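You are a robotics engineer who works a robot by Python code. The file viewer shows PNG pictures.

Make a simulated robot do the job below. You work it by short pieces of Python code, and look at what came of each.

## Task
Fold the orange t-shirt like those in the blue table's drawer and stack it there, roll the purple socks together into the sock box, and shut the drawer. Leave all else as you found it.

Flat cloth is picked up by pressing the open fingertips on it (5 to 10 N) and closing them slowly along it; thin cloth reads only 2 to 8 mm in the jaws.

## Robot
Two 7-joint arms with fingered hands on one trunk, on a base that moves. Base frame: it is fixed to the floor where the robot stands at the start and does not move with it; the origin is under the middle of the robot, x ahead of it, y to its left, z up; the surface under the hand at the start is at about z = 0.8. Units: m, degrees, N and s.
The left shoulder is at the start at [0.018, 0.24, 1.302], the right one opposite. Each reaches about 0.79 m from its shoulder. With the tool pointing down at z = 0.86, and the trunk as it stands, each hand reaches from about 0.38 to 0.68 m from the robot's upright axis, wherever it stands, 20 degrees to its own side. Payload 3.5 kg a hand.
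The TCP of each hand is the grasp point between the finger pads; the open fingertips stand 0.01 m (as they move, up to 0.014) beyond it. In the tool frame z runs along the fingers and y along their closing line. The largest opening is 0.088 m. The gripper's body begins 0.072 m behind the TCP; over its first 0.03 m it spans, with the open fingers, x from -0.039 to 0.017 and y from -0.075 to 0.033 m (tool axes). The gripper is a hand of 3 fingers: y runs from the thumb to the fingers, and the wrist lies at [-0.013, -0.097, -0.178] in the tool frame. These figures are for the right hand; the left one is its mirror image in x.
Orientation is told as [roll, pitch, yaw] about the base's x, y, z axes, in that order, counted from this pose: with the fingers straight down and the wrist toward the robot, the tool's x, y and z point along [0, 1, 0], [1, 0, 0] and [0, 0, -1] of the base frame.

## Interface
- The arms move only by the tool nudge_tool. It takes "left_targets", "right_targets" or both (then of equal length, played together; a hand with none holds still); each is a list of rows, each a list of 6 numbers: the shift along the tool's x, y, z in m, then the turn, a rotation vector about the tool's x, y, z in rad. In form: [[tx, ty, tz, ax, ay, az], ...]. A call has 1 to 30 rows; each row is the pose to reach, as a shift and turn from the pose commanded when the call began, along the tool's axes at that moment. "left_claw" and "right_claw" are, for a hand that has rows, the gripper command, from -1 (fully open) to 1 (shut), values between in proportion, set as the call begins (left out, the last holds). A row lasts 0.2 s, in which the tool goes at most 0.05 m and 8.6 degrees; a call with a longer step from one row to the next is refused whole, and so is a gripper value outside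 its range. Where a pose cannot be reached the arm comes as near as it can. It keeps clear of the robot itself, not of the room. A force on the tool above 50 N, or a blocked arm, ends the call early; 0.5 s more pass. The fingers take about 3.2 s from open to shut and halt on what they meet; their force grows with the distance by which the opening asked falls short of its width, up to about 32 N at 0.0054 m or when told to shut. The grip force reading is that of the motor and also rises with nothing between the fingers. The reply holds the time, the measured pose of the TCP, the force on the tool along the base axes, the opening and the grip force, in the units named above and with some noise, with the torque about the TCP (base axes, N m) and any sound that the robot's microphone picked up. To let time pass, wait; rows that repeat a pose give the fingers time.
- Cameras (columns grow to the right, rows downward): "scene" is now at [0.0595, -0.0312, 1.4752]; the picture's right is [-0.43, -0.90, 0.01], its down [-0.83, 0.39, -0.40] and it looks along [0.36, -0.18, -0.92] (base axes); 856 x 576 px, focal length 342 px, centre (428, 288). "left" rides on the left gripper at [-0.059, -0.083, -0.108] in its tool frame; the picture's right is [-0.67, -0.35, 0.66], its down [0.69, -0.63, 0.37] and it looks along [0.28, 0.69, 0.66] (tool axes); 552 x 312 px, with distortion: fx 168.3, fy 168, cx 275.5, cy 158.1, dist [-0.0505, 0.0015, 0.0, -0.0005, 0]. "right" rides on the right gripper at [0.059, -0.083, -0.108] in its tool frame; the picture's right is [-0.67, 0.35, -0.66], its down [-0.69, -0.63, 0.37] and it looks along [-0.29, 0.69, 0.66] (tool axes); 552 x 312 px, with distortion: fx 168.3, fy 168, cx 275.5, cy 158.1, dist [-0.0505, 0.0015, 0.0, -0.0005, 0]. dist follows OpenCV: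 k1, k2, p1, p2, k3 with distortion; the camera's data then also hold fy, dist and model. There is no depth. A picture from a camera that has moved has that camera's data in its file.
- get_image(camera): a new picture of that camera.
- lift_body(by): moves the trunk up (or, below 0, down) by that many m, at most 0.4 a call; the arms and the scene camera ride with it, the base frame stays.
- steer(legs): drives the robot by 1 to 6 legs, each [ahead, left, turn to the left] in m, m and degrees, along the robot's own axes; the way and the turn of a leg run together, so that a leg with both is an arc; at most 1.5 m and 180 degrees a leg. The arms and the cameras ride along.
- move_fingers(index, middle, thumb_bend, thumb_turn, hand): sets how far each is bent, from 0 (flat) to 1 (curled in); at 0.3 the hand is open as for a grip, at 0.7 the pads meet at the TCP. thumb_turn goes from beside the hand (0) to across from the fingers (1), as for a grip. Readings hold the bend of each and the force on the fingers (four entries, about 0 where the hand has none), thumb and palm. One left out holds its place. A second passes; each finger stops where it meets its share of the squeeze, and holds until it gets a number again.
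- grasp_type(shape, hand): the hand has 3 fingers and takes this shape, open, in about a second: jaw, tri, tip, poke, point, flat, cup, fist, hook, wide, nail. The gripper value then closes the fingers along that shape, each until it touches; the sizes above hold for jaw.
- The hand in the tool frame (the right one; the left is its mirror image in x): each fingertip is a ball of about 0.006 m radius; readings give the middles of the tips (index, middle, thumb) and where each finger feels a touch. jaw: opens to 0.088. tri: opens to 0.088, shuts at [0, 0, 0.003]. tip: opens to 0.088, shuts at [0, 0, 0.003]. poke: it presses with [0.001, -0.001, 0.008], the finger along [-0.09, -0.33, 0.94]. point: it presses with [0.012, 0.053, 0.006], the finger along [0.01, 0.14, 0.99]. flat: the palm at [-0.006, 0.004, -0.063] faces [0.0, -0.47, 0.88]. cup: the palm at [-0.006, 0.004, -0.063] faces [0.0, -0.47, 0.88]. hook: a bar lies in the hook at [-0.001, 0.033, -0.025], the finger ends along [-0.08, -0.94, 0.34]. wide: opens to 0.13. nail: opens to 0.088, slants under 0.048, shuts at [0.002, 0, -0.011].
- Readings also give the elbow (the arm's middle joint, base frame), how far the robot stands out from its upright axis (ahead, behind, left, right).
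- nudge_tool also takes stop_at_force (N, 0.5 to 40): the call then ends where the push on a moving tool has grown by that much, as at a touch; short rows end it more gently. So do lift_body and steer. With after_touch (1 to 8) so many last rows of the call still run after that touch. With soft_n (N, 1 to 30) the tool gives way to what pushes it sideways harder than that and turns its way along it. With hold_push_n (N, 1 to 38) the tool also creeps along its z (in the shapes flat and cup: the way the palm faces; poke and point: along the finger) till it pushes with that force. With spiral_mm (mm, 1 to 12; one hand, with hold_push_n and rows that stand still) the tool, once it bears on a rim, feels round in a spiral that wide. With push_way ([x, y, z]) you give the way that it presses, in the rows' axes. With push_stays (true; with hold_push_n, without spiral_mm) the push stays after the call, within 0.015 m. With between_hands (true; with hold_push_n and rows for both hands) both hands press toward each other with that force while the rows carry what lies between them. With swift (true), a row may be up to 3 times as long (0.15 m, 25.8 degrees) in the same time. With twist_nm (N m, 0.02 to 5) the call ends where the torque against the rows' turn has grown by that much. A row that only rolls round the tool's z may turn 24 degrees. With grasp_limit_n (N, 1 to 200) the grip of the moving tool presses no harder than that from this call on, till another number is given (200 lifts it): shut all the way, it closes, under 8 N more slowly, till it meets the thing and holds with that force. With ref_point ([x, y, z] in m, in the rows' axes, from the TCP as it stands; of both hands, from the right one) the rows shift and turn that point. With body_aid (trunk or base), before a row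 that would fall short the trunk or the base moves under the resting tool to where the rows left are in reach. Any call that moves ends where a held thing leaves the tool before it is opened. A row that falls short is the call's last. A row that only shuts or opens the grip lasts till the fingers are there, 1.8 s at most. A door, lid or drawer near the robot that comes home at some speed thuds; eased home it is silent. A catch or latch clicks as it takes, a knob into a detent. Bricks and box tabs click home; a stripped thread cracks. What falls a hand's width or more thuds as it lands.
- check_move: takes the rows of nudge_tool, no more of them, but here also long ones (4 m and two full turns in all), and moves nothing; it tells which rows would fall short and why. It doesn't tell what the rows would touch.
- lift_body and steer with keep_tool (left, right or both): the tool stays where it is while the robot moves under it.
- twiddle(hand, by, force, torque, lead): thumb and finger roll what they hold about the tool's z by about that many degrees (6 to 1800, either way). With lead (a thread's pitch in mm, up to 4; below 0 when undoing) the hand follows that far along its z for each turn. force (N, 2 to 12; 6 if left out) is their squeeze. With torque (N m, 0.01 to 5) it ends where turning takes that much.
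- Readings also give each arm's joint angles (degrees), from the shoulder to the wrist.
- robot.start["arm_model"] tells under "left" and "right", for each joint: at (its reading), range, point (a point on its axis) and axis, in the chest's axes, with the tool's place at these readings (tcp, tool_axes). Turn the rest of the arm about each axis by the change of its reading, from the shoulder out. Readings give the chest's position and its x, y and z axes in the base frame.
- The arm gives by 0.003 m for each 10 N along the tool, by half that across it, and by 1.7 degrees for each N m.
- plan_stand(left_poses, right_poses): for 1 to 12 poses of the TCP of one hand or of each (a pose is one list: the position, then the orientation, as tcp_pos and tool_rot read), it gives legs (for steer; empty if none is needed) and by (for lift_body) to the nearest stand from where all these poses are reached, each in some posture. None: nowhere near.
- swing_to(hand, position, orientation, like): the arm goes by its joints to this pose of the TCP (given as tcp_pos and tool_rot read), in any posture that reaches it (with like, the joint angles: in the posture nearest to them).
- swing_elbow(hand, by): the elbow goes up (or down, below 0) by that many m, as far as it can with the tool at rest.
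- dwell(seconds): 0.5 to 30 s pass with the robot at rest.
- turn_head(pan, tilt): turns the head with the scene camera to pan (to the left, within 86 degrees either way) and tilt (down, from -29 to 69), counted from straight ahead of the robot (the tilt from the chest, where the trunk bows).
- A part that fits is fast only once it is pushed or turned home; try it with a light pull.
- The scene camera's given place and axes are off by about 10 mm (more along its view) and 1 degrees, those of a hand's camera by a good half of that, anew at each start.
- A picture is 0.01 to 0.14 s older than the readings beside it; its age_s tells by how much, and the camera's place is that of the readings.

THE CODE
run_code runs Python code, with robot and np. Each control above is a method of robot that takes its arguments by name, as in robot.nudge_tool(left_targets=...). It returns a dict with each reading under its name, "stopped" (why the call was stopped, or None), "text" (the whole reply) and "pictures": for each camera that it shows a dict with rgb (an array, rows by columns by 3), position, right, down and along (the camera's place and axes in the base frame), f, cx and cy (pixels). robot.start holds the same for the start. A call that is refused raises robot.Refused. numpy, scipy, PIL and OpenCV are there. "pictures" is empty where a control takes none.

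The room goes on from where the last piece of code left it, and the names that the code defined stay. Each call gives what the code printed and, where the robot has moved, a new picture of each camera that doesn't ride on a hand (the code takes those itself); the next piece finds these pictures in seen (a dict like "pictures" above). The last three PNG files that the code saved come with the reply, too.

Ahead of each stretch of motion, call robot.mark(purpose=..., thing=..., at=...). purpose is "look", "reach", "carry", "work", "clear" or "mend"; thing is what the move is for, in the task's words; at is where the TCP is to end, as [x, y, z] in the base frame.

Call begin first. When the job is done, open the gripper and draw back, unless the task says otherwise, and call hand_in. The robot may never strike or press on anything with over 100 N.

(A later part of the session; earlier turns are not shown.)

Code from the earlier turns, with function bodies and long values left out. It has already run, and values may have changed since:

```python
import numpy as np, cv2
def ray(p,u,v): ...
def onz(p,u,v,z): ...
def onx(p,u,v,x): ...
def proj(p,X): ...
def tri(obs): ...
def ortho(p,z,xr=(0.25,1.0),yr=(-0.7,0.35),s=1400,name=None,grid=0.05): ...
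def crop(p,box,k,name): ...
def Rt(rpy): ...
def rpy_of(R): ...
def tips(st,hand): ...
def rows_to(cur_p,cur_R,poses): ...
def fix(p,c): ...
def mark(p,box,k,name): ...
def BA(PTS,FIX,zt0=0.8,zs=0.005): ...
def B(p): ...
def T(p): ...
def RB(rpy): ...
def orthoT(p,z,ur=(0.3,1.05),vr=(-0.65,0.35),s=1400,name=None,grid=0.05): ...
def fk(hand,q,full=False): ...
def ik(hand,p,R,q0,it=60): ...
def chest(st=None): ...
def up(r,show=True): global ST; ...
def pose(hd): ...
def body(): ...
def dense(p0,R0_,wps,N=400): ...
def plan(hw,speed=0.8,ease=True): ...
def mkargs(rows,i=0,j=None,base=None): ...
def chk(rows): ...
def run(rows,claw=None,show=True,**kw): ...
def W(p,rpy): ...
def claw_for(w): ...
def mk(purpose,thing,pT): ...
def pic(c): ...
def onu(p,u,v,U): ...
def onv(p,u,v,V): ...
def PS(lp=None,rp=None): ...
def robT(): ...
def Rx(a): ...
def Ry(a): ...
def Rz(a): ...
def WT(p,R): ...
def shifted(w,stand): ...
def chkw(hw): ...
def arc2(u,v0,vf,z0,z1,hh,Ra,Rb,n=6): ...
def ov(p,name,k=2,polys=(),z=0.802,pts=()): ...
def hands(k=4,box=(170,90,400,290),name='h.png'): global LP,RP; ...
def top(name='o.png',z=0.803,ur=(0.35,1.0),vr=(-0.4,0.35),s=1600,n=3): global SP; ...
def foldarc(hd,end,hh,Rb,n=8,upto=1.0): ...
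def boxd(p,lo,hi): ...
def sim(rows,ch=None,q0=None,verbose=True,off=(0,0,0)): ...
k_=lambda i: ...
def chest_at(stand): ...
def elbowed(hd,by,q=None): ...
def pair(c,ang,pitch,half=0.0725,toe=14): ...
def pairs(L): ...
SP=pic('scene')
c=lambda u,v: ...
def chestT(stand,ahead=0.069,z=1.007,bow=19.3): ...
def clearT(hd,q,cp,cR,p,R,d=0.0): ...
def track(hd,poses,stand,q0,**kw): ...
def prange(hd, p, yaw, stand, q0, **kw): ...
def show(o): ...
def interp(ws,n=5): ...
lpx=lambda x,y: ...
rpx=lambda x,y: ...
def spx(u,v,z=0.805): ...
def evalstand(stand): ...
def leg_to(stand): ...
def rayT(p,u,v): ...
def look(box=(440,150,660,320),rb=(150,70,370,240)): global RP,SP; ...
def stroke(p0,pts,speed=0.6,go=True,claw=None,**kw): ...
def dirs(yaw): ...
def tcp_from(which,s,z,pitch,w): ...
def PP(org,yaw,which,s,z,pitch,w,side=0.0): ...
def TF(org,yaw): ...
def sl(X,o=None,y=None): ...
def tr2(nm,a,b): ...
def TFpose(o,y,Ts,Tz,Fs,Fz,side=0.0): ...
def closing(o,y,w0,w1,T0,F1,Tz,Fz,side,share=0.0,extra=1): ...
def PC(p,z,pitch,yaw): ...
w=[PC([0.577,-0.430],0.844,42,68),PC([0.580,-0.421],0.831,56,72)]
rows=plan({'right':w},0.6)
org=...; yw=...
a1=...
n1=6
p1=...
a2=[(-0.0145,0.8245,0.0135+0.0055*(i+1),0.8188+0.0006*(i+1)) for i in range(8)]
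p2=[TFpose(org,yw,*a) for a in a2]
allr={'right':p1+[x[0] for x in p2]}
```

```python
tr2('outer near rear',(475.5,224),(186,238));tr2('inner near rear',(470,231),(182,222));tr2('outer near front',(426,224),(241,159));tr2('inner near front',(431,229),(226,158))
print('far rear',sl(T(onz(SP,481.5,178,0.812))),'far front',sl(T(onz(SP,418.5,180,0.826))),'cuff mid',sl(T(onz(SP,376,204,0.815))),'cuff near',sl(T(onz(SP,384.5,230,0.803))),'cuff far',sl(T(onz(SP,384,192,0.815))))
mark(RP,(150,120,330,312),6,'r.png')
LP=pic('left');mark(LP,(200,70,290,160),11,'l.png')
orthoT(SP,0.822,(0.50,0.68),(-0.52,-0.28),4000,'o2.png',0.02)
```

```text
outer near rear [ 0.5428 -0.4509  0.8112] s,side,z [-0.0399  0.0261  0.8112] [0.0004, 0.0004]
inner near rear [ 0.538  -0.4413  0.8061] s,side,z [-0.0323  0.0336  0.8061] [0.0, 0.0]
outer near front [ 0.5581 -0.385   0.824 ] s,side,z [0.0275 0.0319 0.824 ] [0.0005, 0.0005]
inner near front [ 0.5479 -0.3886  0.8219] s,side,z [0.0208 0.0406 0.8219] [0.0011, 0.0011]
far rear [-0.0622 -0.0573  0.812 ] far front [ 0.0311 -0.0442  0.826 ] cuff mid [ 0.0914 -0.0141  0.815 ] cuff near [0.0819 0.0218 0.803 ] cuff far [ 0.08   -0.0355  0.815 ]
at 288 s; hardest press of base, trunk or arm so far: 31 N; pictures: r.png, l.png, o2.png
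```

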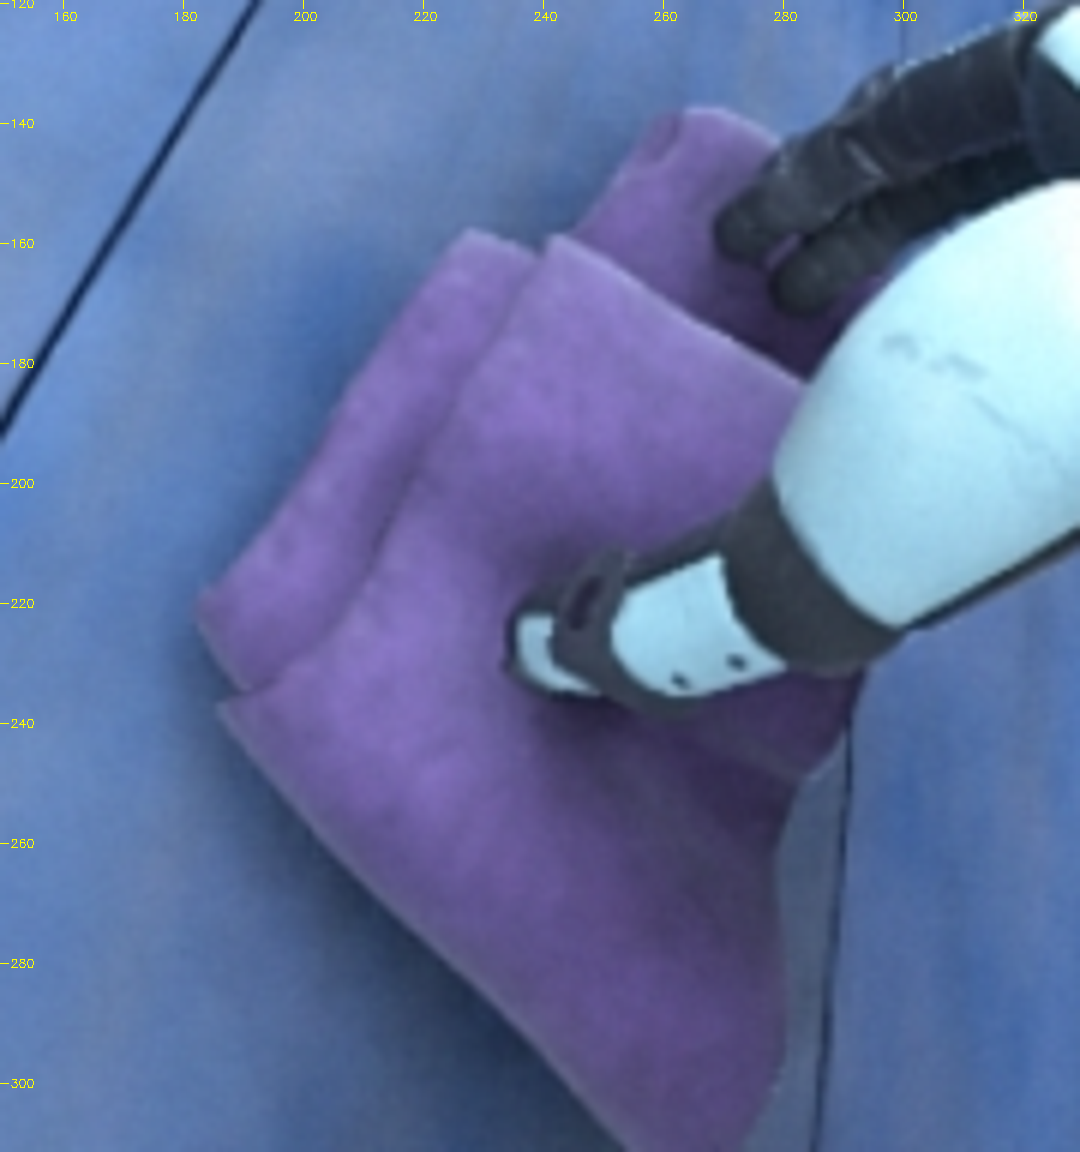

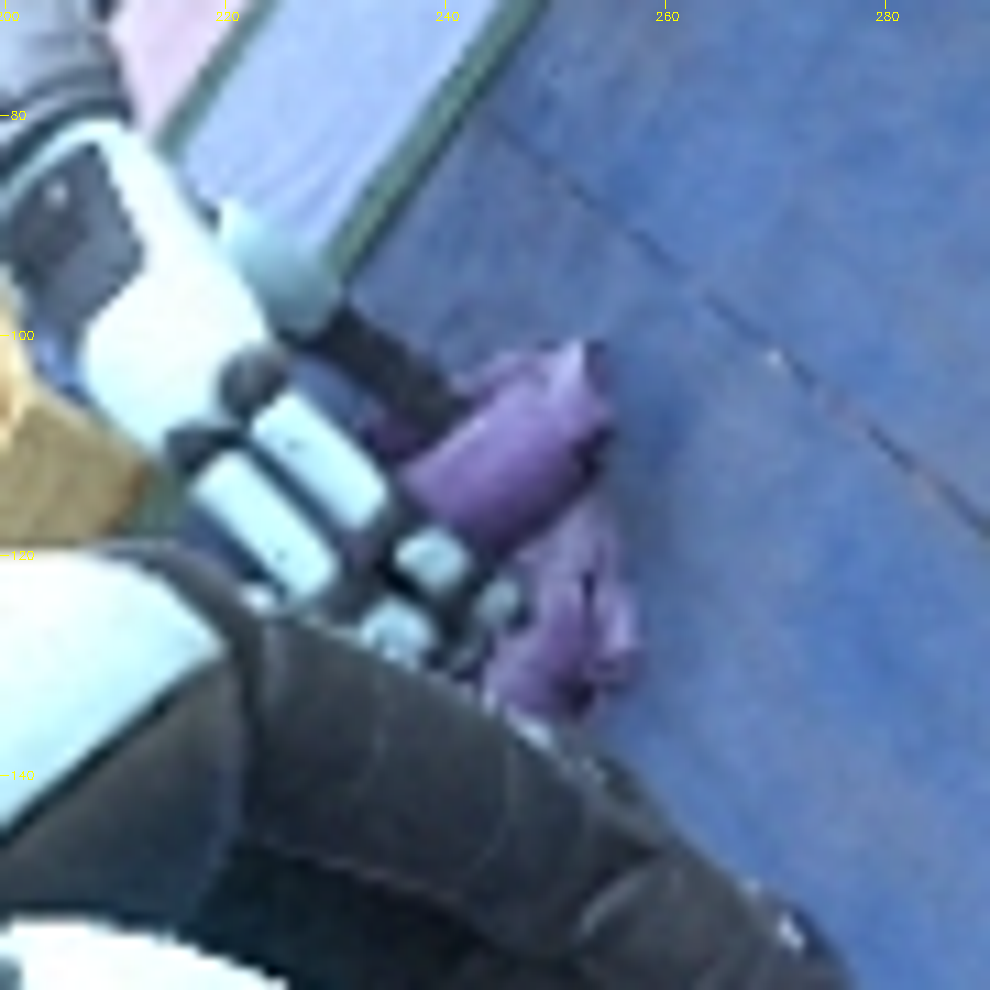

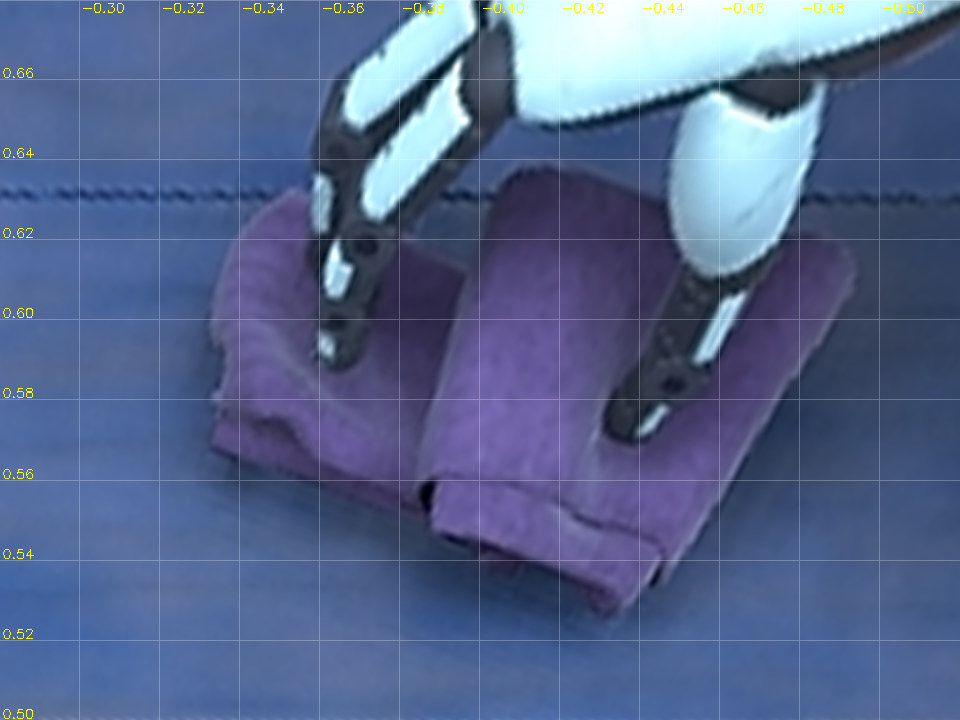

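```python
pre=[TFpose(org,yw,*a,side=-0.005*min(1,(i+1)/4)) for i,a in enumerate([(-0.018,0.832,0.060,0.8238),(-0.026,0.840,0.057,0.825),(-0.037,0.841,0.0515,0.825),(-0.048,0.837,0.047,0.8245),(-0.056,0.828,0.0425,0.824),(-0.059,0.817,0.0405,0.823),(-0.059,0.8105,0.040,0.8225),(-0.059,0.8088,0.040,0.822)])]
print([(round(float(x[1]),4),round(float(x[2]),1)) for x in pre])
n=11;cl=[]
for i in range(n):
    k=(i+1)/n;L=0.1-0.0615*k;dz=0.0135;Ts=-0.059+0.024*min(1,k*1.35)
    cl.append(TFpose(org,yw,Ts,0.8088,Ts+np.sqrt(L*L-dz*dz),0.8088+dz,side=-0.005))
print([(round(float(x[1]),4),round(float(x[2]),1)) for x in cl])
allr={'right':[x[0] for x in pre+cl]}
if chk(allr) and sim(allr)['ok']:
    mk('work','purple socks',T(allr['right'][-1][0]))
    r=run({'right':[x[0] for x in pre]},claw={'right':-1},show=False);TF(org,yw)
    look();mark(SP,(360,130,520,250),8,'c0.png')
    if not r['stopped']:
        r=run({'right':[x[0] for x in cl]},claw={'right':claw_for(cl[-1][1])})
        TF(org,yw);look((400,140,560,260),(130,80,370,290));mark(SP,(360,130,520,250),8,'c.png')
```

```text
[(0.0664, 5.3), (0.0723, 9.6), (0.0779, 9.6), (0.0838, 6.9), (0.0866, 1.7), (0.0877, -4.0), (0.0877, -7.5), (0.0879, -8.2)]
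[(0.0824, -8.8), (0.0768, -9.4), (0.0712, -10.0), (0.0656, -10.8), (0.06, -11.6), (0.0545, -12.6), (0.0489, -13.8), (0.0433, -15.2), (0.0377, -16.9), (0.0321, -19.1), (0.0265, -22.0)]
check 19 rows: every row is in reach
right worst [ 0.     0.043 16.   ] clear (np.float64(0.04), 15, 'elbow') q [ 62.  42. -20.  88. 128. -91. -25.] elbow [ 0.28 -0.64  0.85]
thumb (s,z,side) [-0.0602  0.8093 -0.0047] fingers [ 0.0383  0.8222 -0.0064] touch [0.0, 0.0, 0.0, 0.1, 0.0, 0.0]
t 293.6 stopped: None
  left T [ 0.5623 -0.0643  0.9183] [  0.2  -0.2 -95.2] F [2.0, -1.4, -0.6] w 0.0342 gf 0.1 q [74.1, 106.2, -43.5, 121.2, 153.4, -72.6, -23.9] elb [0.4  0.26 1.09]
  right T [ 0.5792 -0.4401  0.8174] [ -0.1 -22.   71.7] F [0.8, -0.3, 1.2] w 0.0149 gf 0.7 q [62.4, 42.1, -20.9, 88.7, 127.5, -90.1, -24.7] elb [ 0.27 -0.65  0.85]
  * right joints allow a turn about the tool's z of: [140.0, -60.0]
  * hardest press of base, trunk or arm so far: 31 N
  * stops so far: 1
thumb (s,z,side) [-0.0305  0.8106 -0.0046] fingers [-0.0046  0.8197 -0.0079] touch [0.0, 0.0, 0.0, 0.1, 0.0, 0.0]
at 294 s; hardest press of base, trunk or arm so far: 31 N; pictures: scene, c0.png, r.png, c.png
```

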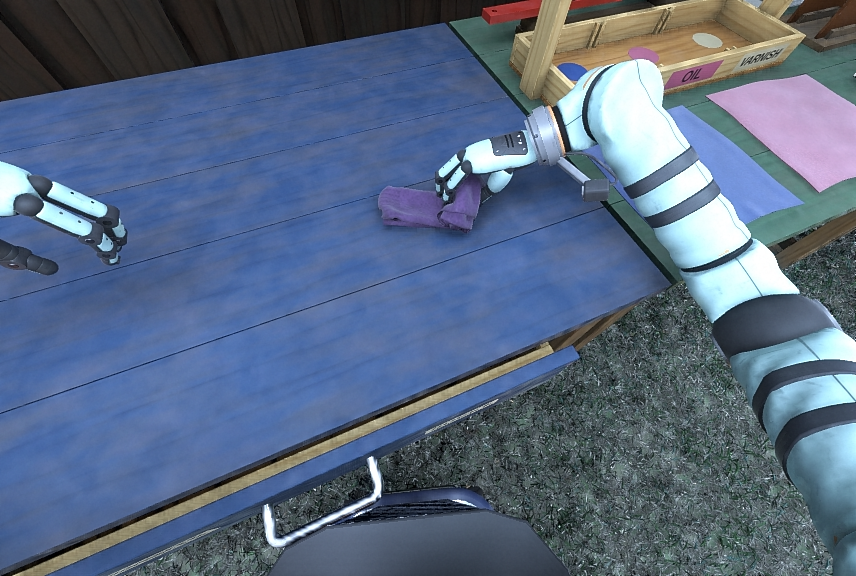

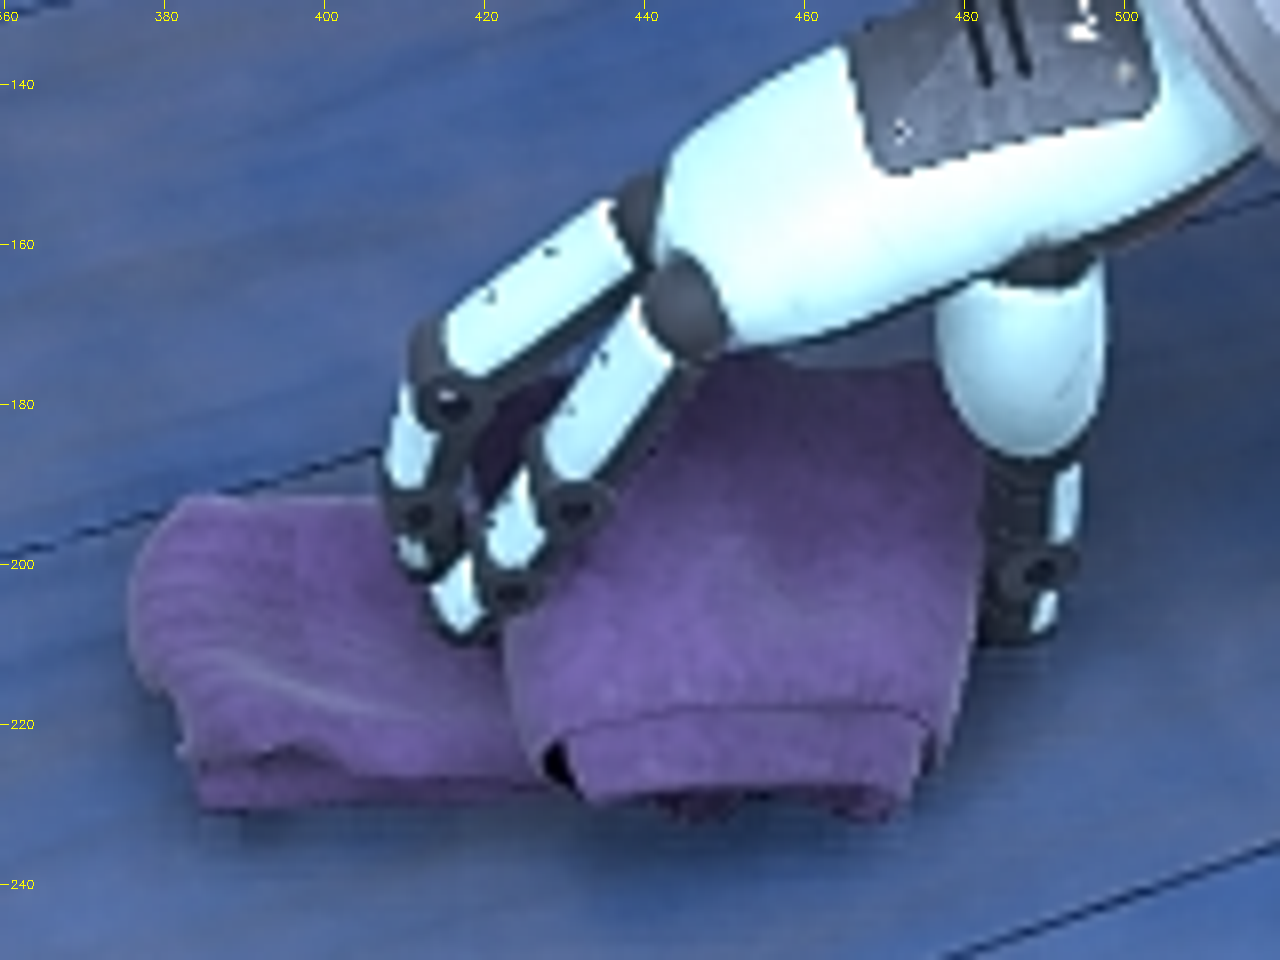

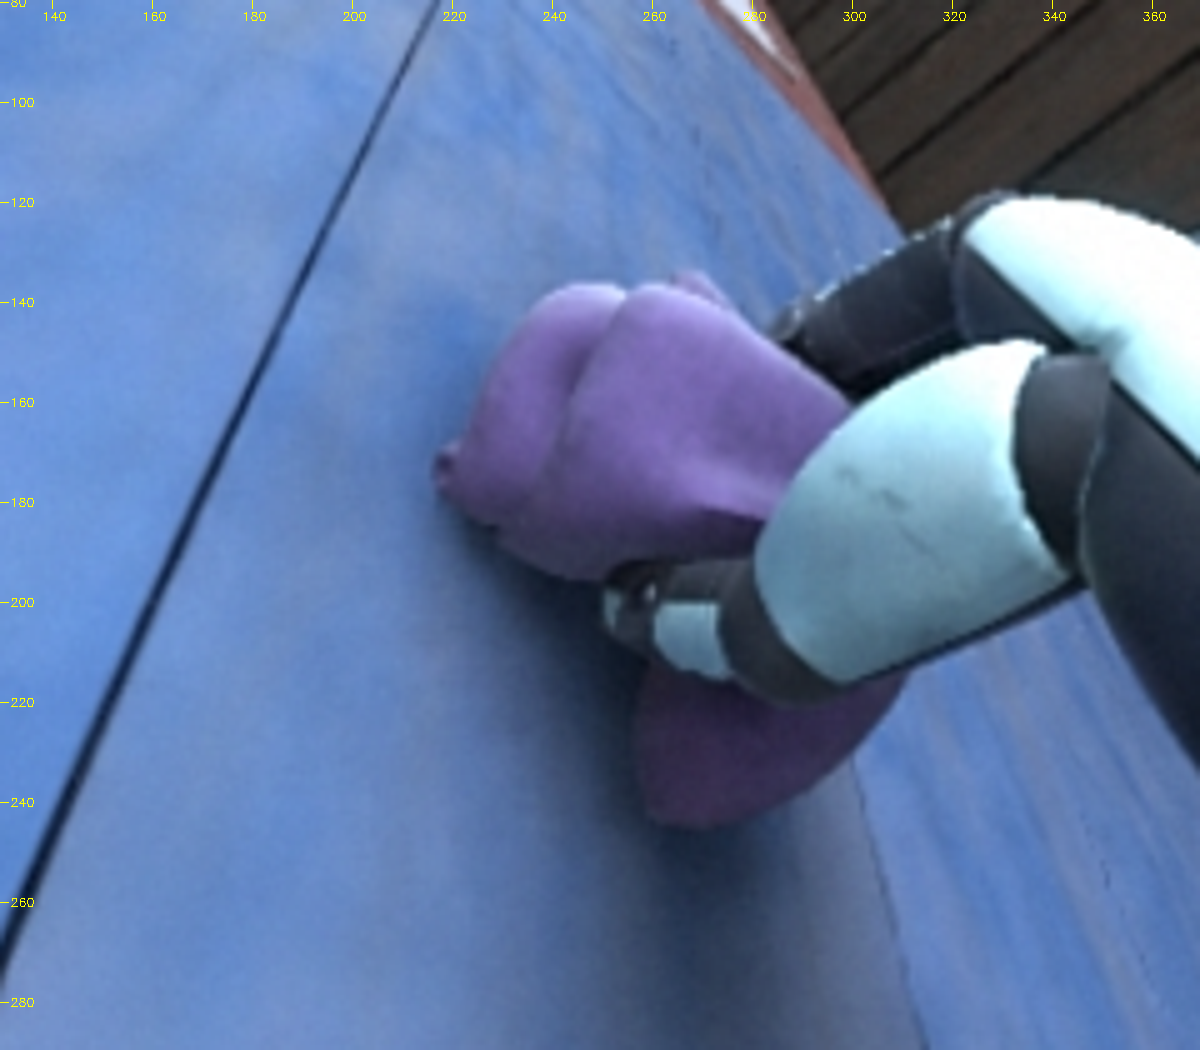

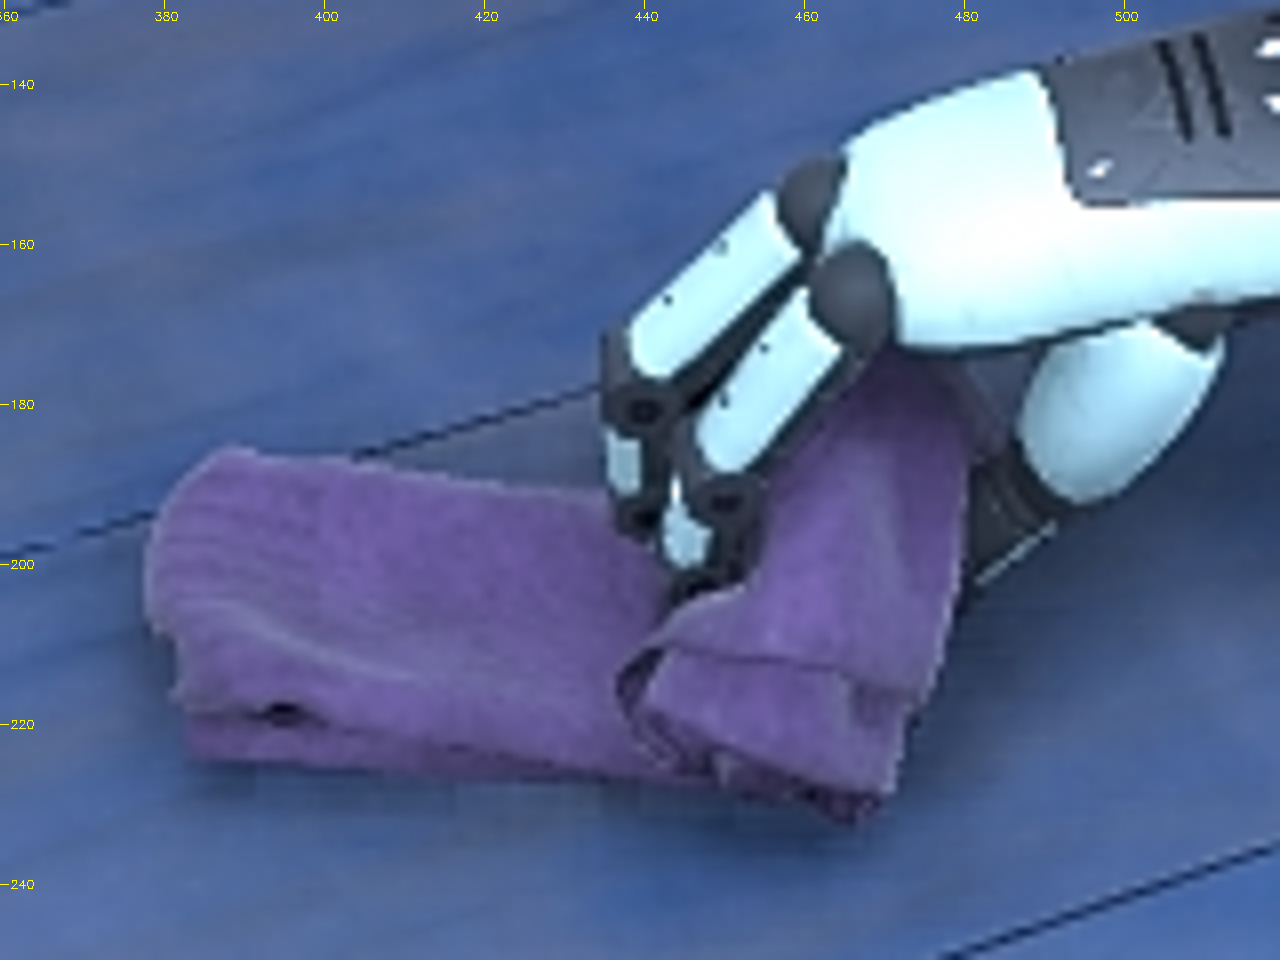

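```python
a=T(onz(SP,383,224,0.803));b=T(onz(SP,388,186,0.815));cm=(a+b)[:2]/2;c0=T(pose('right')[0])[:2]
ya=float(np.degrees(np.arctan2(*(cm-c0)[::-1])));print('cuff',a.round(3),b.round(3),'dir',ya,'dist',np.linalg.norm(cm-c0))
d,l=dirs(ya)
w=[PC(c0+0.006*d,0.825,-10,71),PC(c0+0.019*d,0.835,15,70),PC(c0+0.034*d,0.839,42,70),PC(c0+0.046*d,0.835,64,70)]
rows=plan({'right':w},0.75)
if chk(rows) and sim(rows)['ok']:
    mk('work','purple socks',T(w[-1][0]))
    r=run(rows)
    look((400,140,560,260),(130,80,370,290));mark(SP,(340,130,500,250),8,'c.png')
    LP=pic('left');mark(LP,(200,70,290,160),11,'l.png')
    org=c0+0.046*d;yw=70;TF(org,yw)
```

```text
cuff [ 0.595 -0.338  0.803] [ 0.647 -0.365  0.815] dir 64.67255520069767 dist 0.0979892984163273
check 15 rows: every row is in reach
right worst [ 0.     0.013 13.   ] clear (np.float64(0.044), 0, 'elbow') q [ 113.   15.  -81.   51.  137. -140.   24.] elbow [ 0.42 -0.46  1.02]
t 297.7 stopped: None
  left T [ 0.5625 -0.0639  0.9181] [  0.2  -0.2 -95.2] F [1.5, -1.6, -0.3] w 0.0342 gf 0.0 q [74.2, 106.2, -43.4, 121.4, 153.3, -72.6, -23.7] elb [0.4  0.26 1.09]
  right T [ 0.6    -0.395   0.8372] [ 0.2 63.6 70.3] F [-0.3, -1.2, 0.8] w 0.0143 gf 0.1 q [113.7, 15.2, -81.7, 51.6, 137.9, -139.7, 23.7] elb [ 0.41 -0.46  1.02]
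  * right joints allow a turn about the tool's z of: [90.0, -20.0]
  * hardest press of base, trunk or arm so far: 31 N
  * stops so far: 1
thumb (s,z,side) [-0.0048  0.8487  0.0002] fingers [ 0.0061  0.8244 -0.0024] touch [0.0, 0.0, 0.1, 0.0, 0.1, 0.0]
at 298 s; hardest press of base, trunk or arm so far: 31 N; pictures: scene, r.png, c.png, l.png
```

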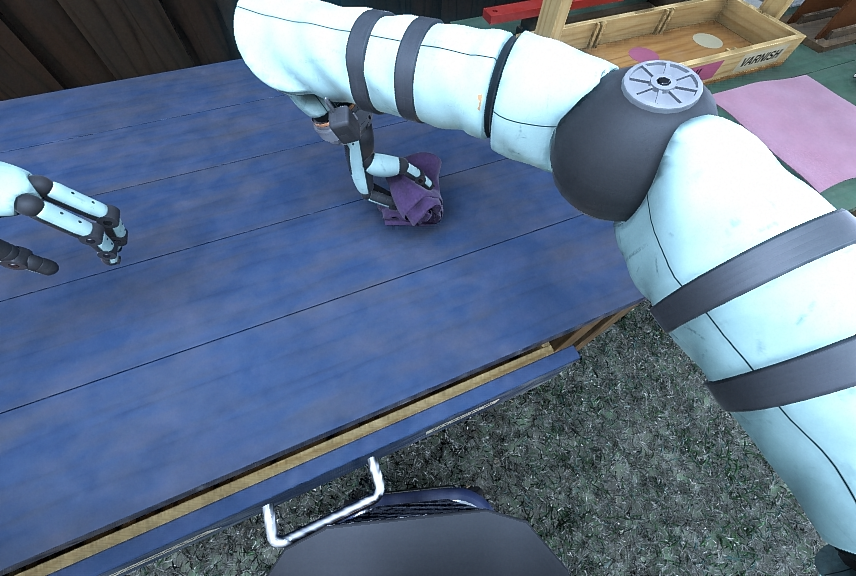

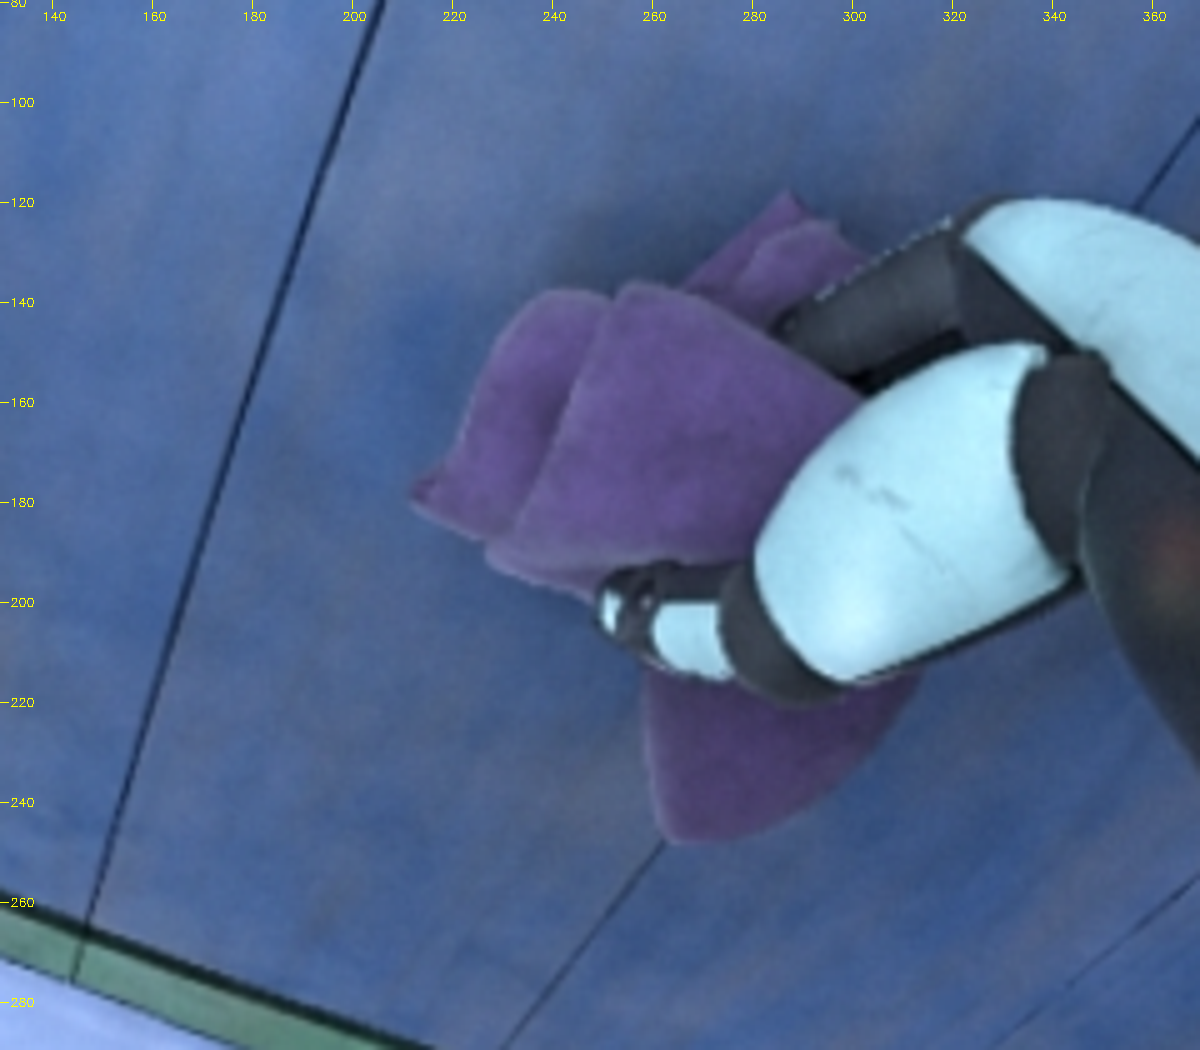

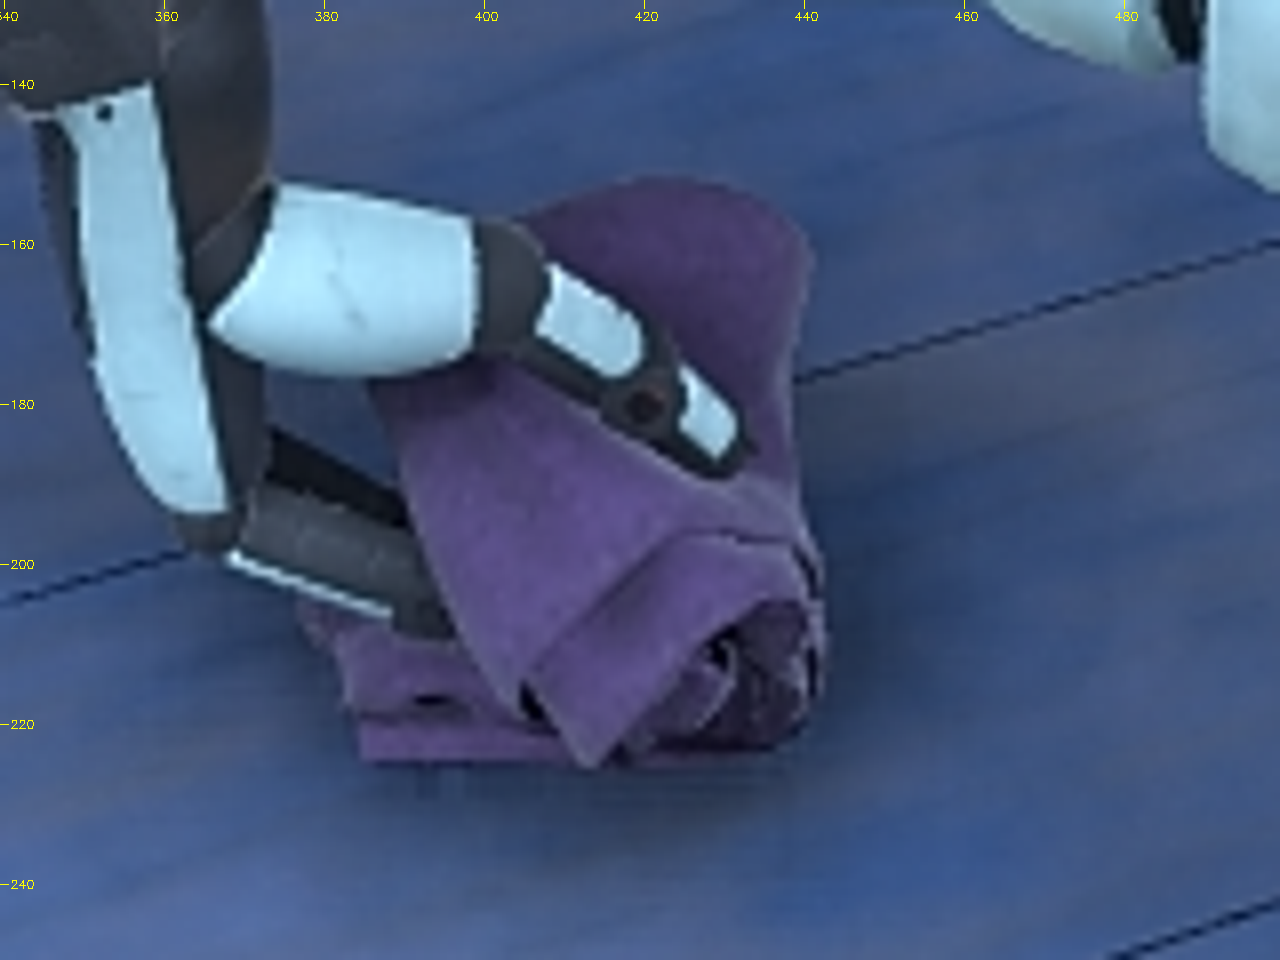

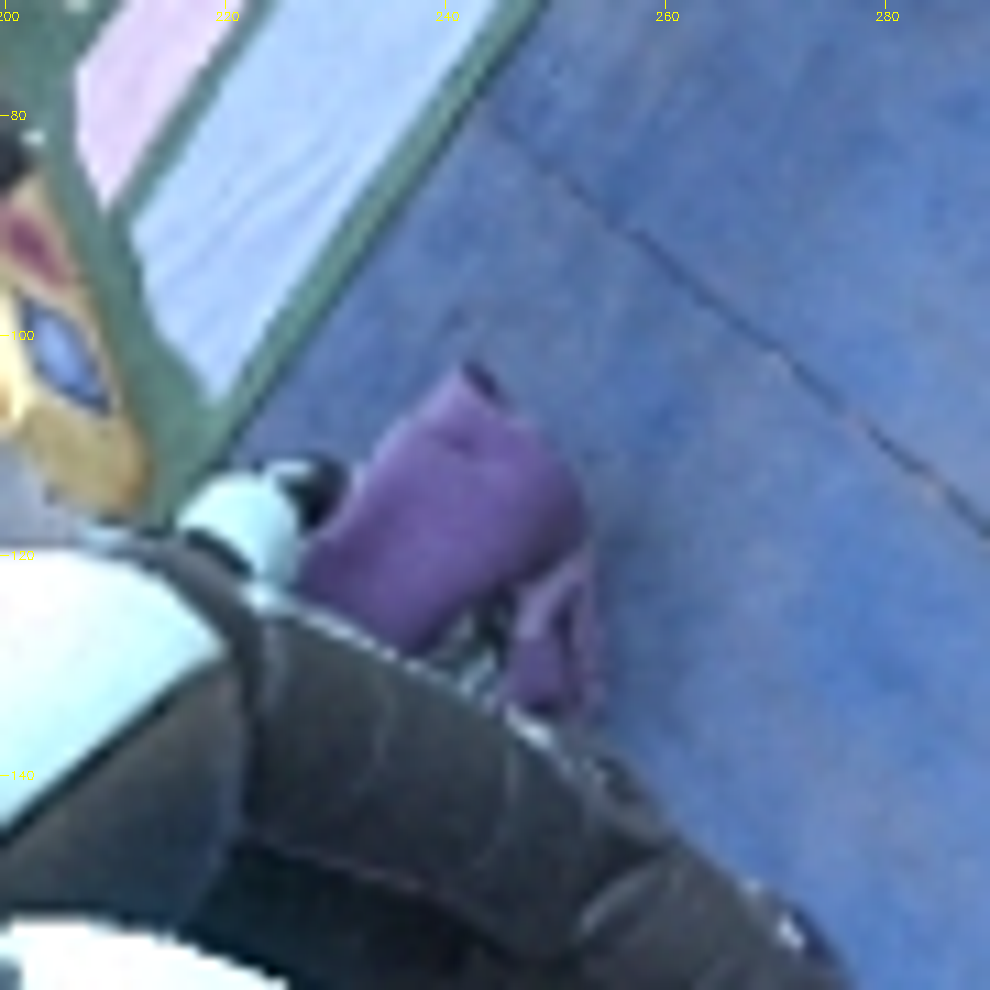

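```python
seq=[(0.019,-0.0055,0.8485,57),(0.024,-0.006,0.8475,49.5),(0.0295,-0.006,0.8465,42),(0.035,-0.005,0.8455,35),(0.0405,-0.004,0.845,29),(0.046,-0.003,0.8445,24),(0.0515,-0.002,0.844,19.5),(0.056,-0.001,0.844,15),(0.056,0.0,0.8445,12)]
rows={'right':[PP(org,yw,'T',s_,z_,p_,w_) for w_,s_,z_,p_ in seq]}
print([round(z_-(w_+0.012)*np.sin(np.radians(p_)),4) for w_,s_,z_,p_ in seq])
if chk(rows) and sim(rows)['ok']:
    mk('clear','purple socks',T(rows['right'][-1][0]))
    r=run(rows,claw={'right':claw_for(0.056)})
    TF(org,yw);look((400,140,560,260),(130,80,370,300));mark(SP,(340,130,500,250),8,'c.png')
    LP=pic('left');mark(LP,(200,70,290,160),11,'l.png')
```

```text
[np.float64(0.8225), np.float64(0.8201), np.float64(0.8187), np.float64(0.8185), np.float64(0.8195), np.float64(0.8209), np.float64(0.8228), np.float64(0.8264), np.float64(0.8304)]
check 9 rows: every row is in reach
right worst [0.    0.002 1.   ] clear (np.float64(0.091), 8, 'elbow') q [  92.   35.  -48.   80.  118. -103.    4.] elbow [ 0.38 -0.58  0.96]
t 299.8 stopped: None
  left T [ 0.5624 -0.0642  0.9183] [  0.2  -0.2 -95.2] F [1.3, -0.9, -1.2] w 0.0342 gf 0.1 q [74.2, 106.3, -43.4, 121.3, 153.5, -72.6, -23.8] elb [0.4  0.26 1.09]
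  right T [ 0.6098 -0.3675  0.8398] [-0.3 12.3 69.9] F [1.4, -0.9, -1.1] w 0.0578 gf 0.0 q [92.1, 34.4, -47.8, 80.3, 118.1, -104.0, 5.4] elb [ 0.37 -0.58  0.96]
  * right joints allow a turn about the tool's z of: [150.0, -60.0]
  * hardest press of base, trunk or arm so far: 31 N
  * stops so far: 1
thumb (s,z,side) [-0.0024  0.8448 -0.0001] fingers [ 0.066   0.8295 -0.0019] touch [0.1, 0.1, 0.0, 0.0, 0.0, 0.1]
at 300 s; hardest press of base, trunk or arm so far: 31 N; pictures: scene, r.png, c.png, l.png
```

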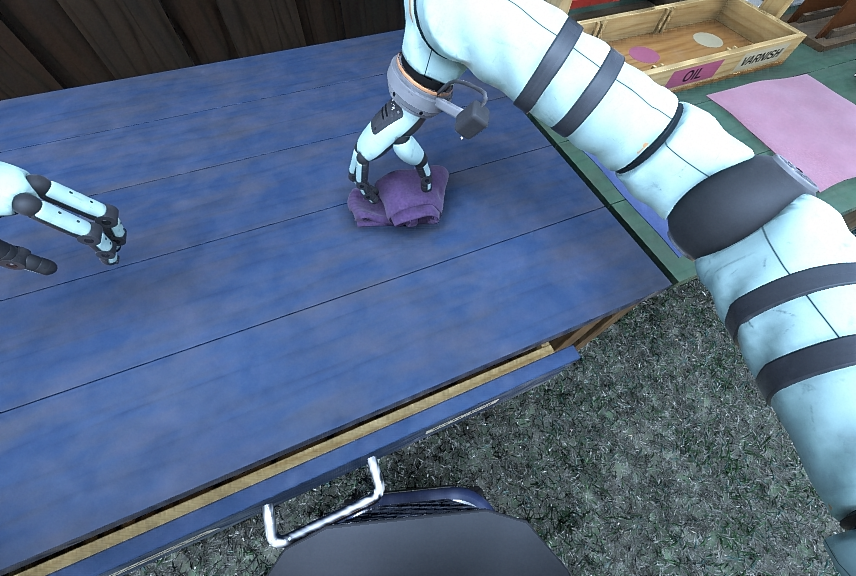

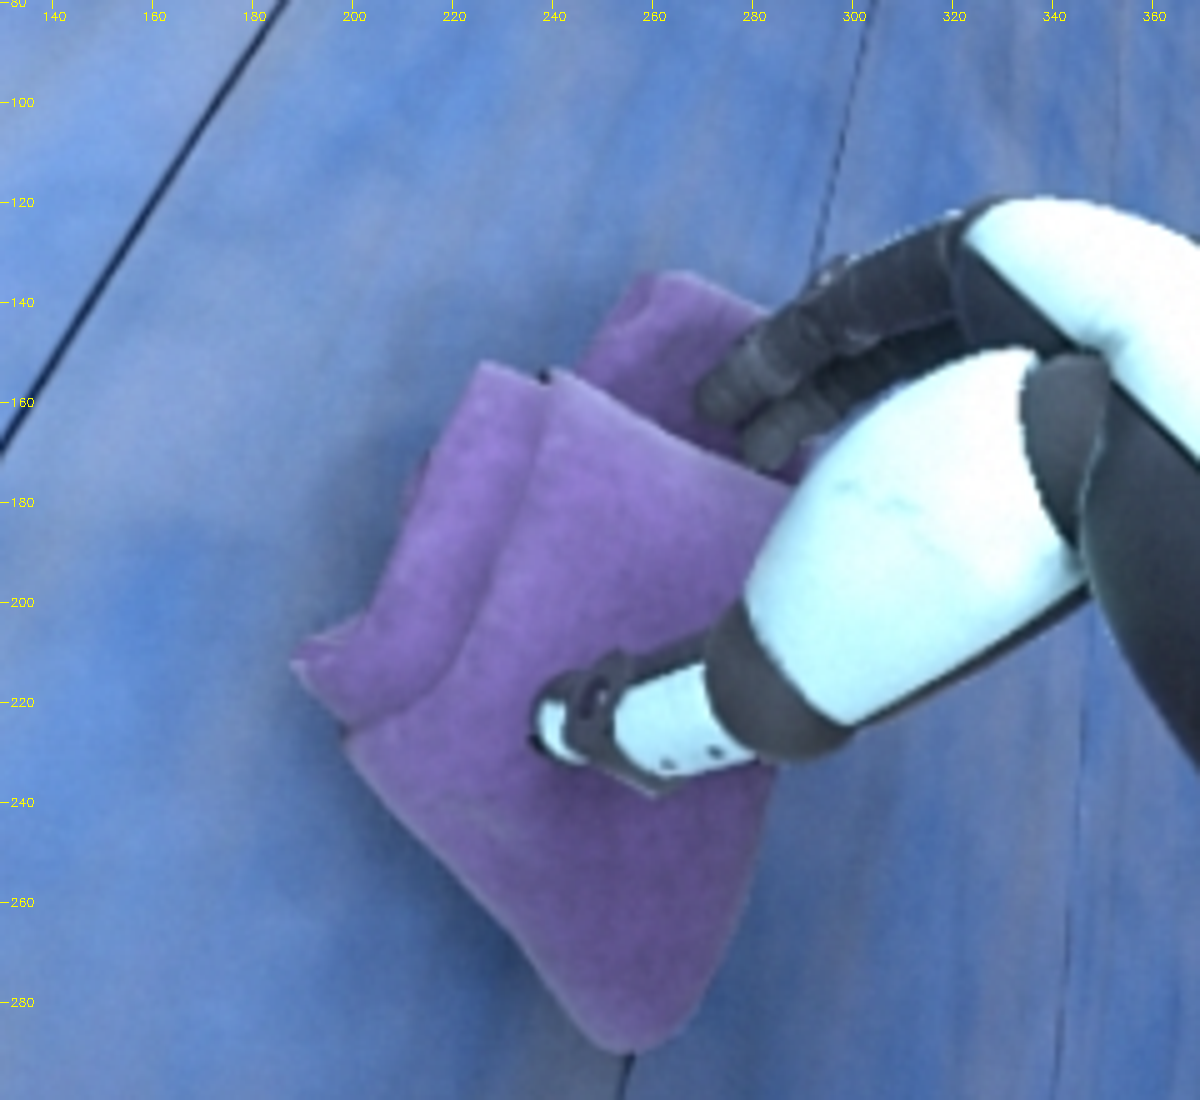

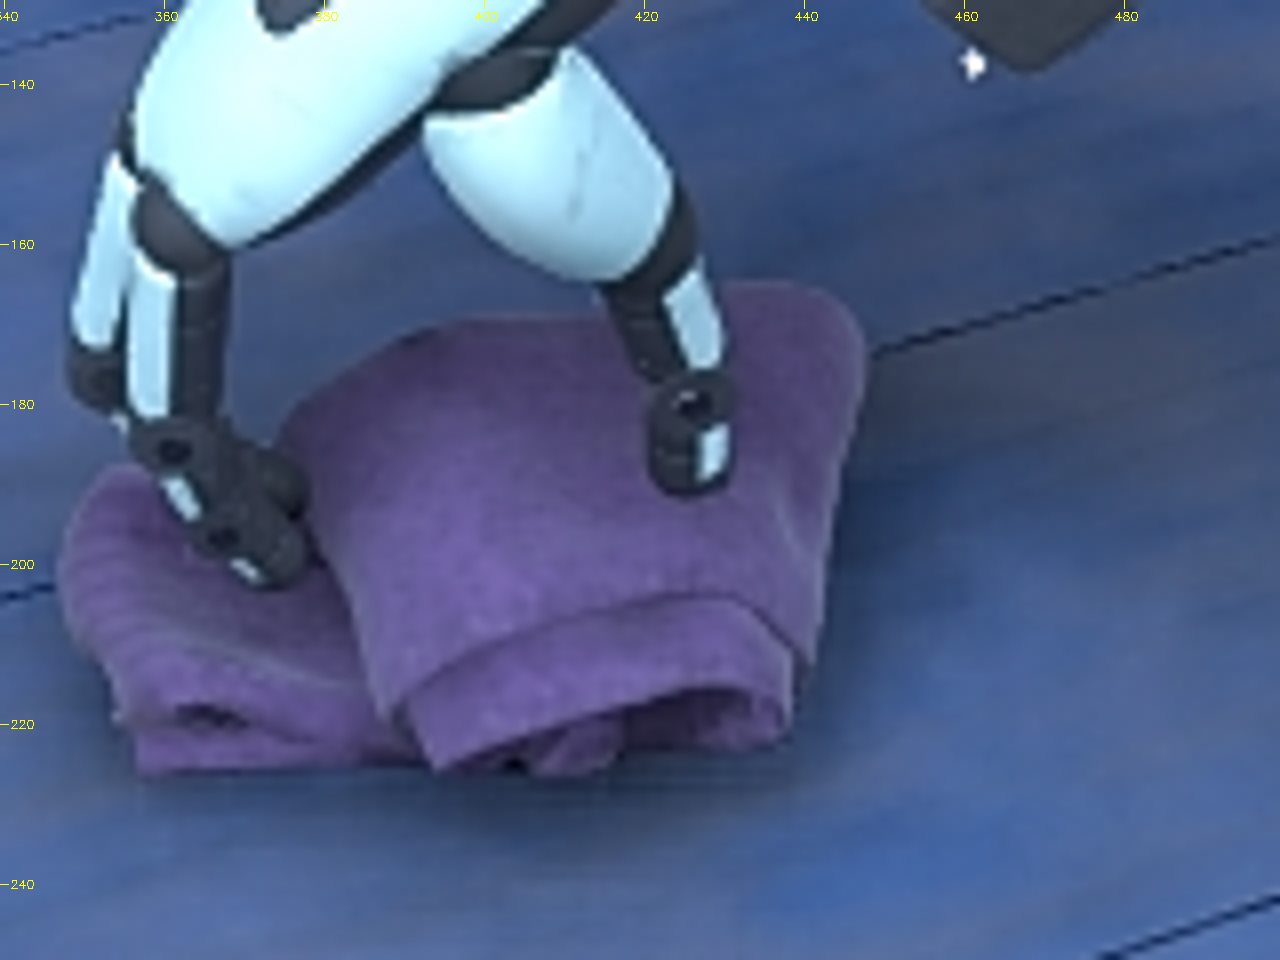

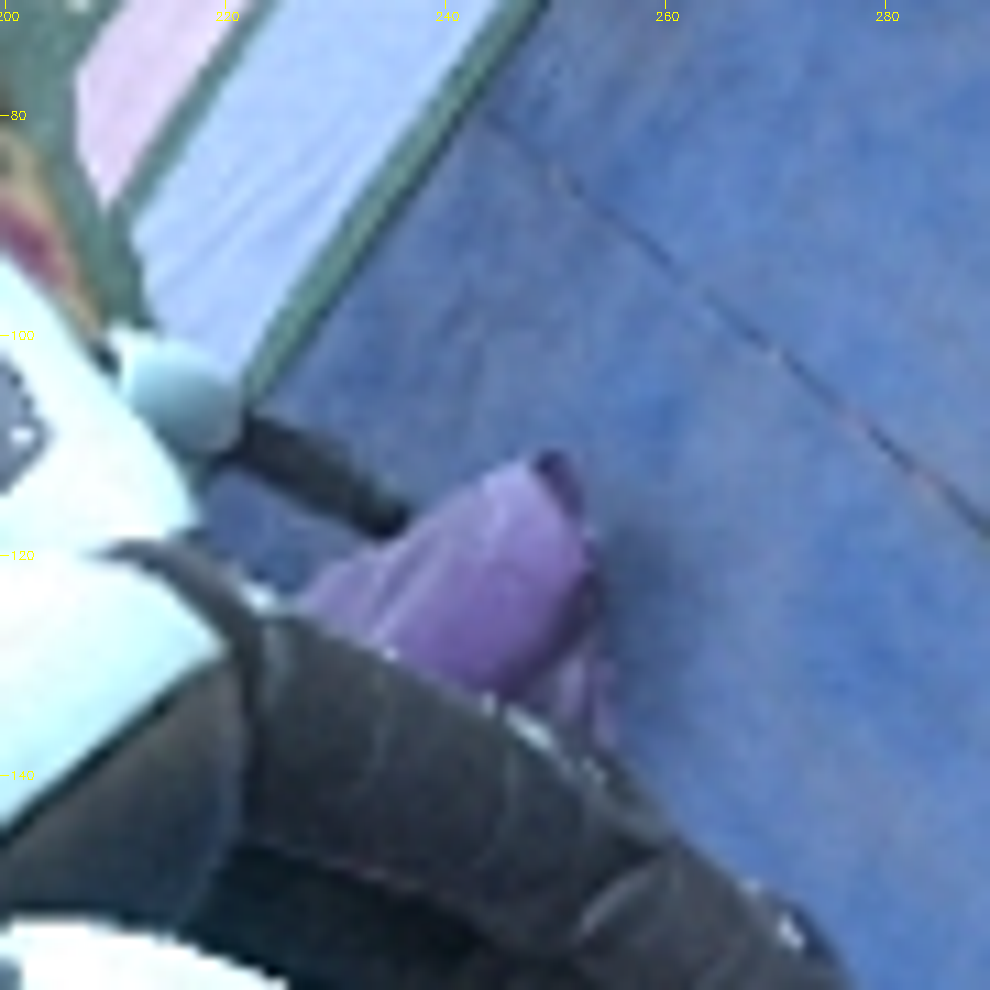

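```python
tr2('outer near rear',(440.5,212),(199,227));tr2('inner near rear',(438,220),(188,212));tr2('outer near front',(388,219),(241,154));tr2('inner near front',(394,225.5),(226,152))
print('far rear',sl(T(onz(SP,447,172,0.82))),'far front',sl(T(onz(SP,375,183,0.826))),'cuff mid',sl(T(onz(SP,347,202,0.815))),'cuff near',sl(T(onz(SP,356.5,226,0.803))),'cuff far',sl(T(onz(SP,353,188,0.815))))
orthoT(SP,0.822,(0.52,0.70),(-0.48,-0.26),4000,'o2.png',0.02)
orthoT(RP,0.828,(0.52,0.70),(-0.48,-0.26),4000,'o3.png',0.02)
print(org)
```

```text
outer near rear [ 0.5728 -0.4113  0.8193] s,side,z [-0.0209  0.0201  0.8193] [0.001, 0.001]
inner near rear [ 0.5612 -0.4027  0.8196] s,side,z [-0.0169  0.034   0.8196] [0.0007, 0.0007]
outer near front [ 0.5844 -0.3423  0.8229] s,side,z [0.0478 0.0328 0.8229] [0.0005, 0.0005]
inner near front [ 0.5713 -0.3462  0.8223] s,side,z [0.0397 0.0438 0.8223] [0.0, 0.0]
far rear [-0.0366 -0.0533  0.82  ] far front [ 0.065 -0.028  0.826] cuff mid [ 0.1036 -0.0048  0.815 ] cuff near [0.0912 0.0272 0.803 ] cuff far [ 0.0968 -0.0306  0.815 ]
[ 0.5989 -0.3985]
at 300 s; hardest press of base, trunk or arm so far: 31 N; pictures: o2.png, o3.png
```

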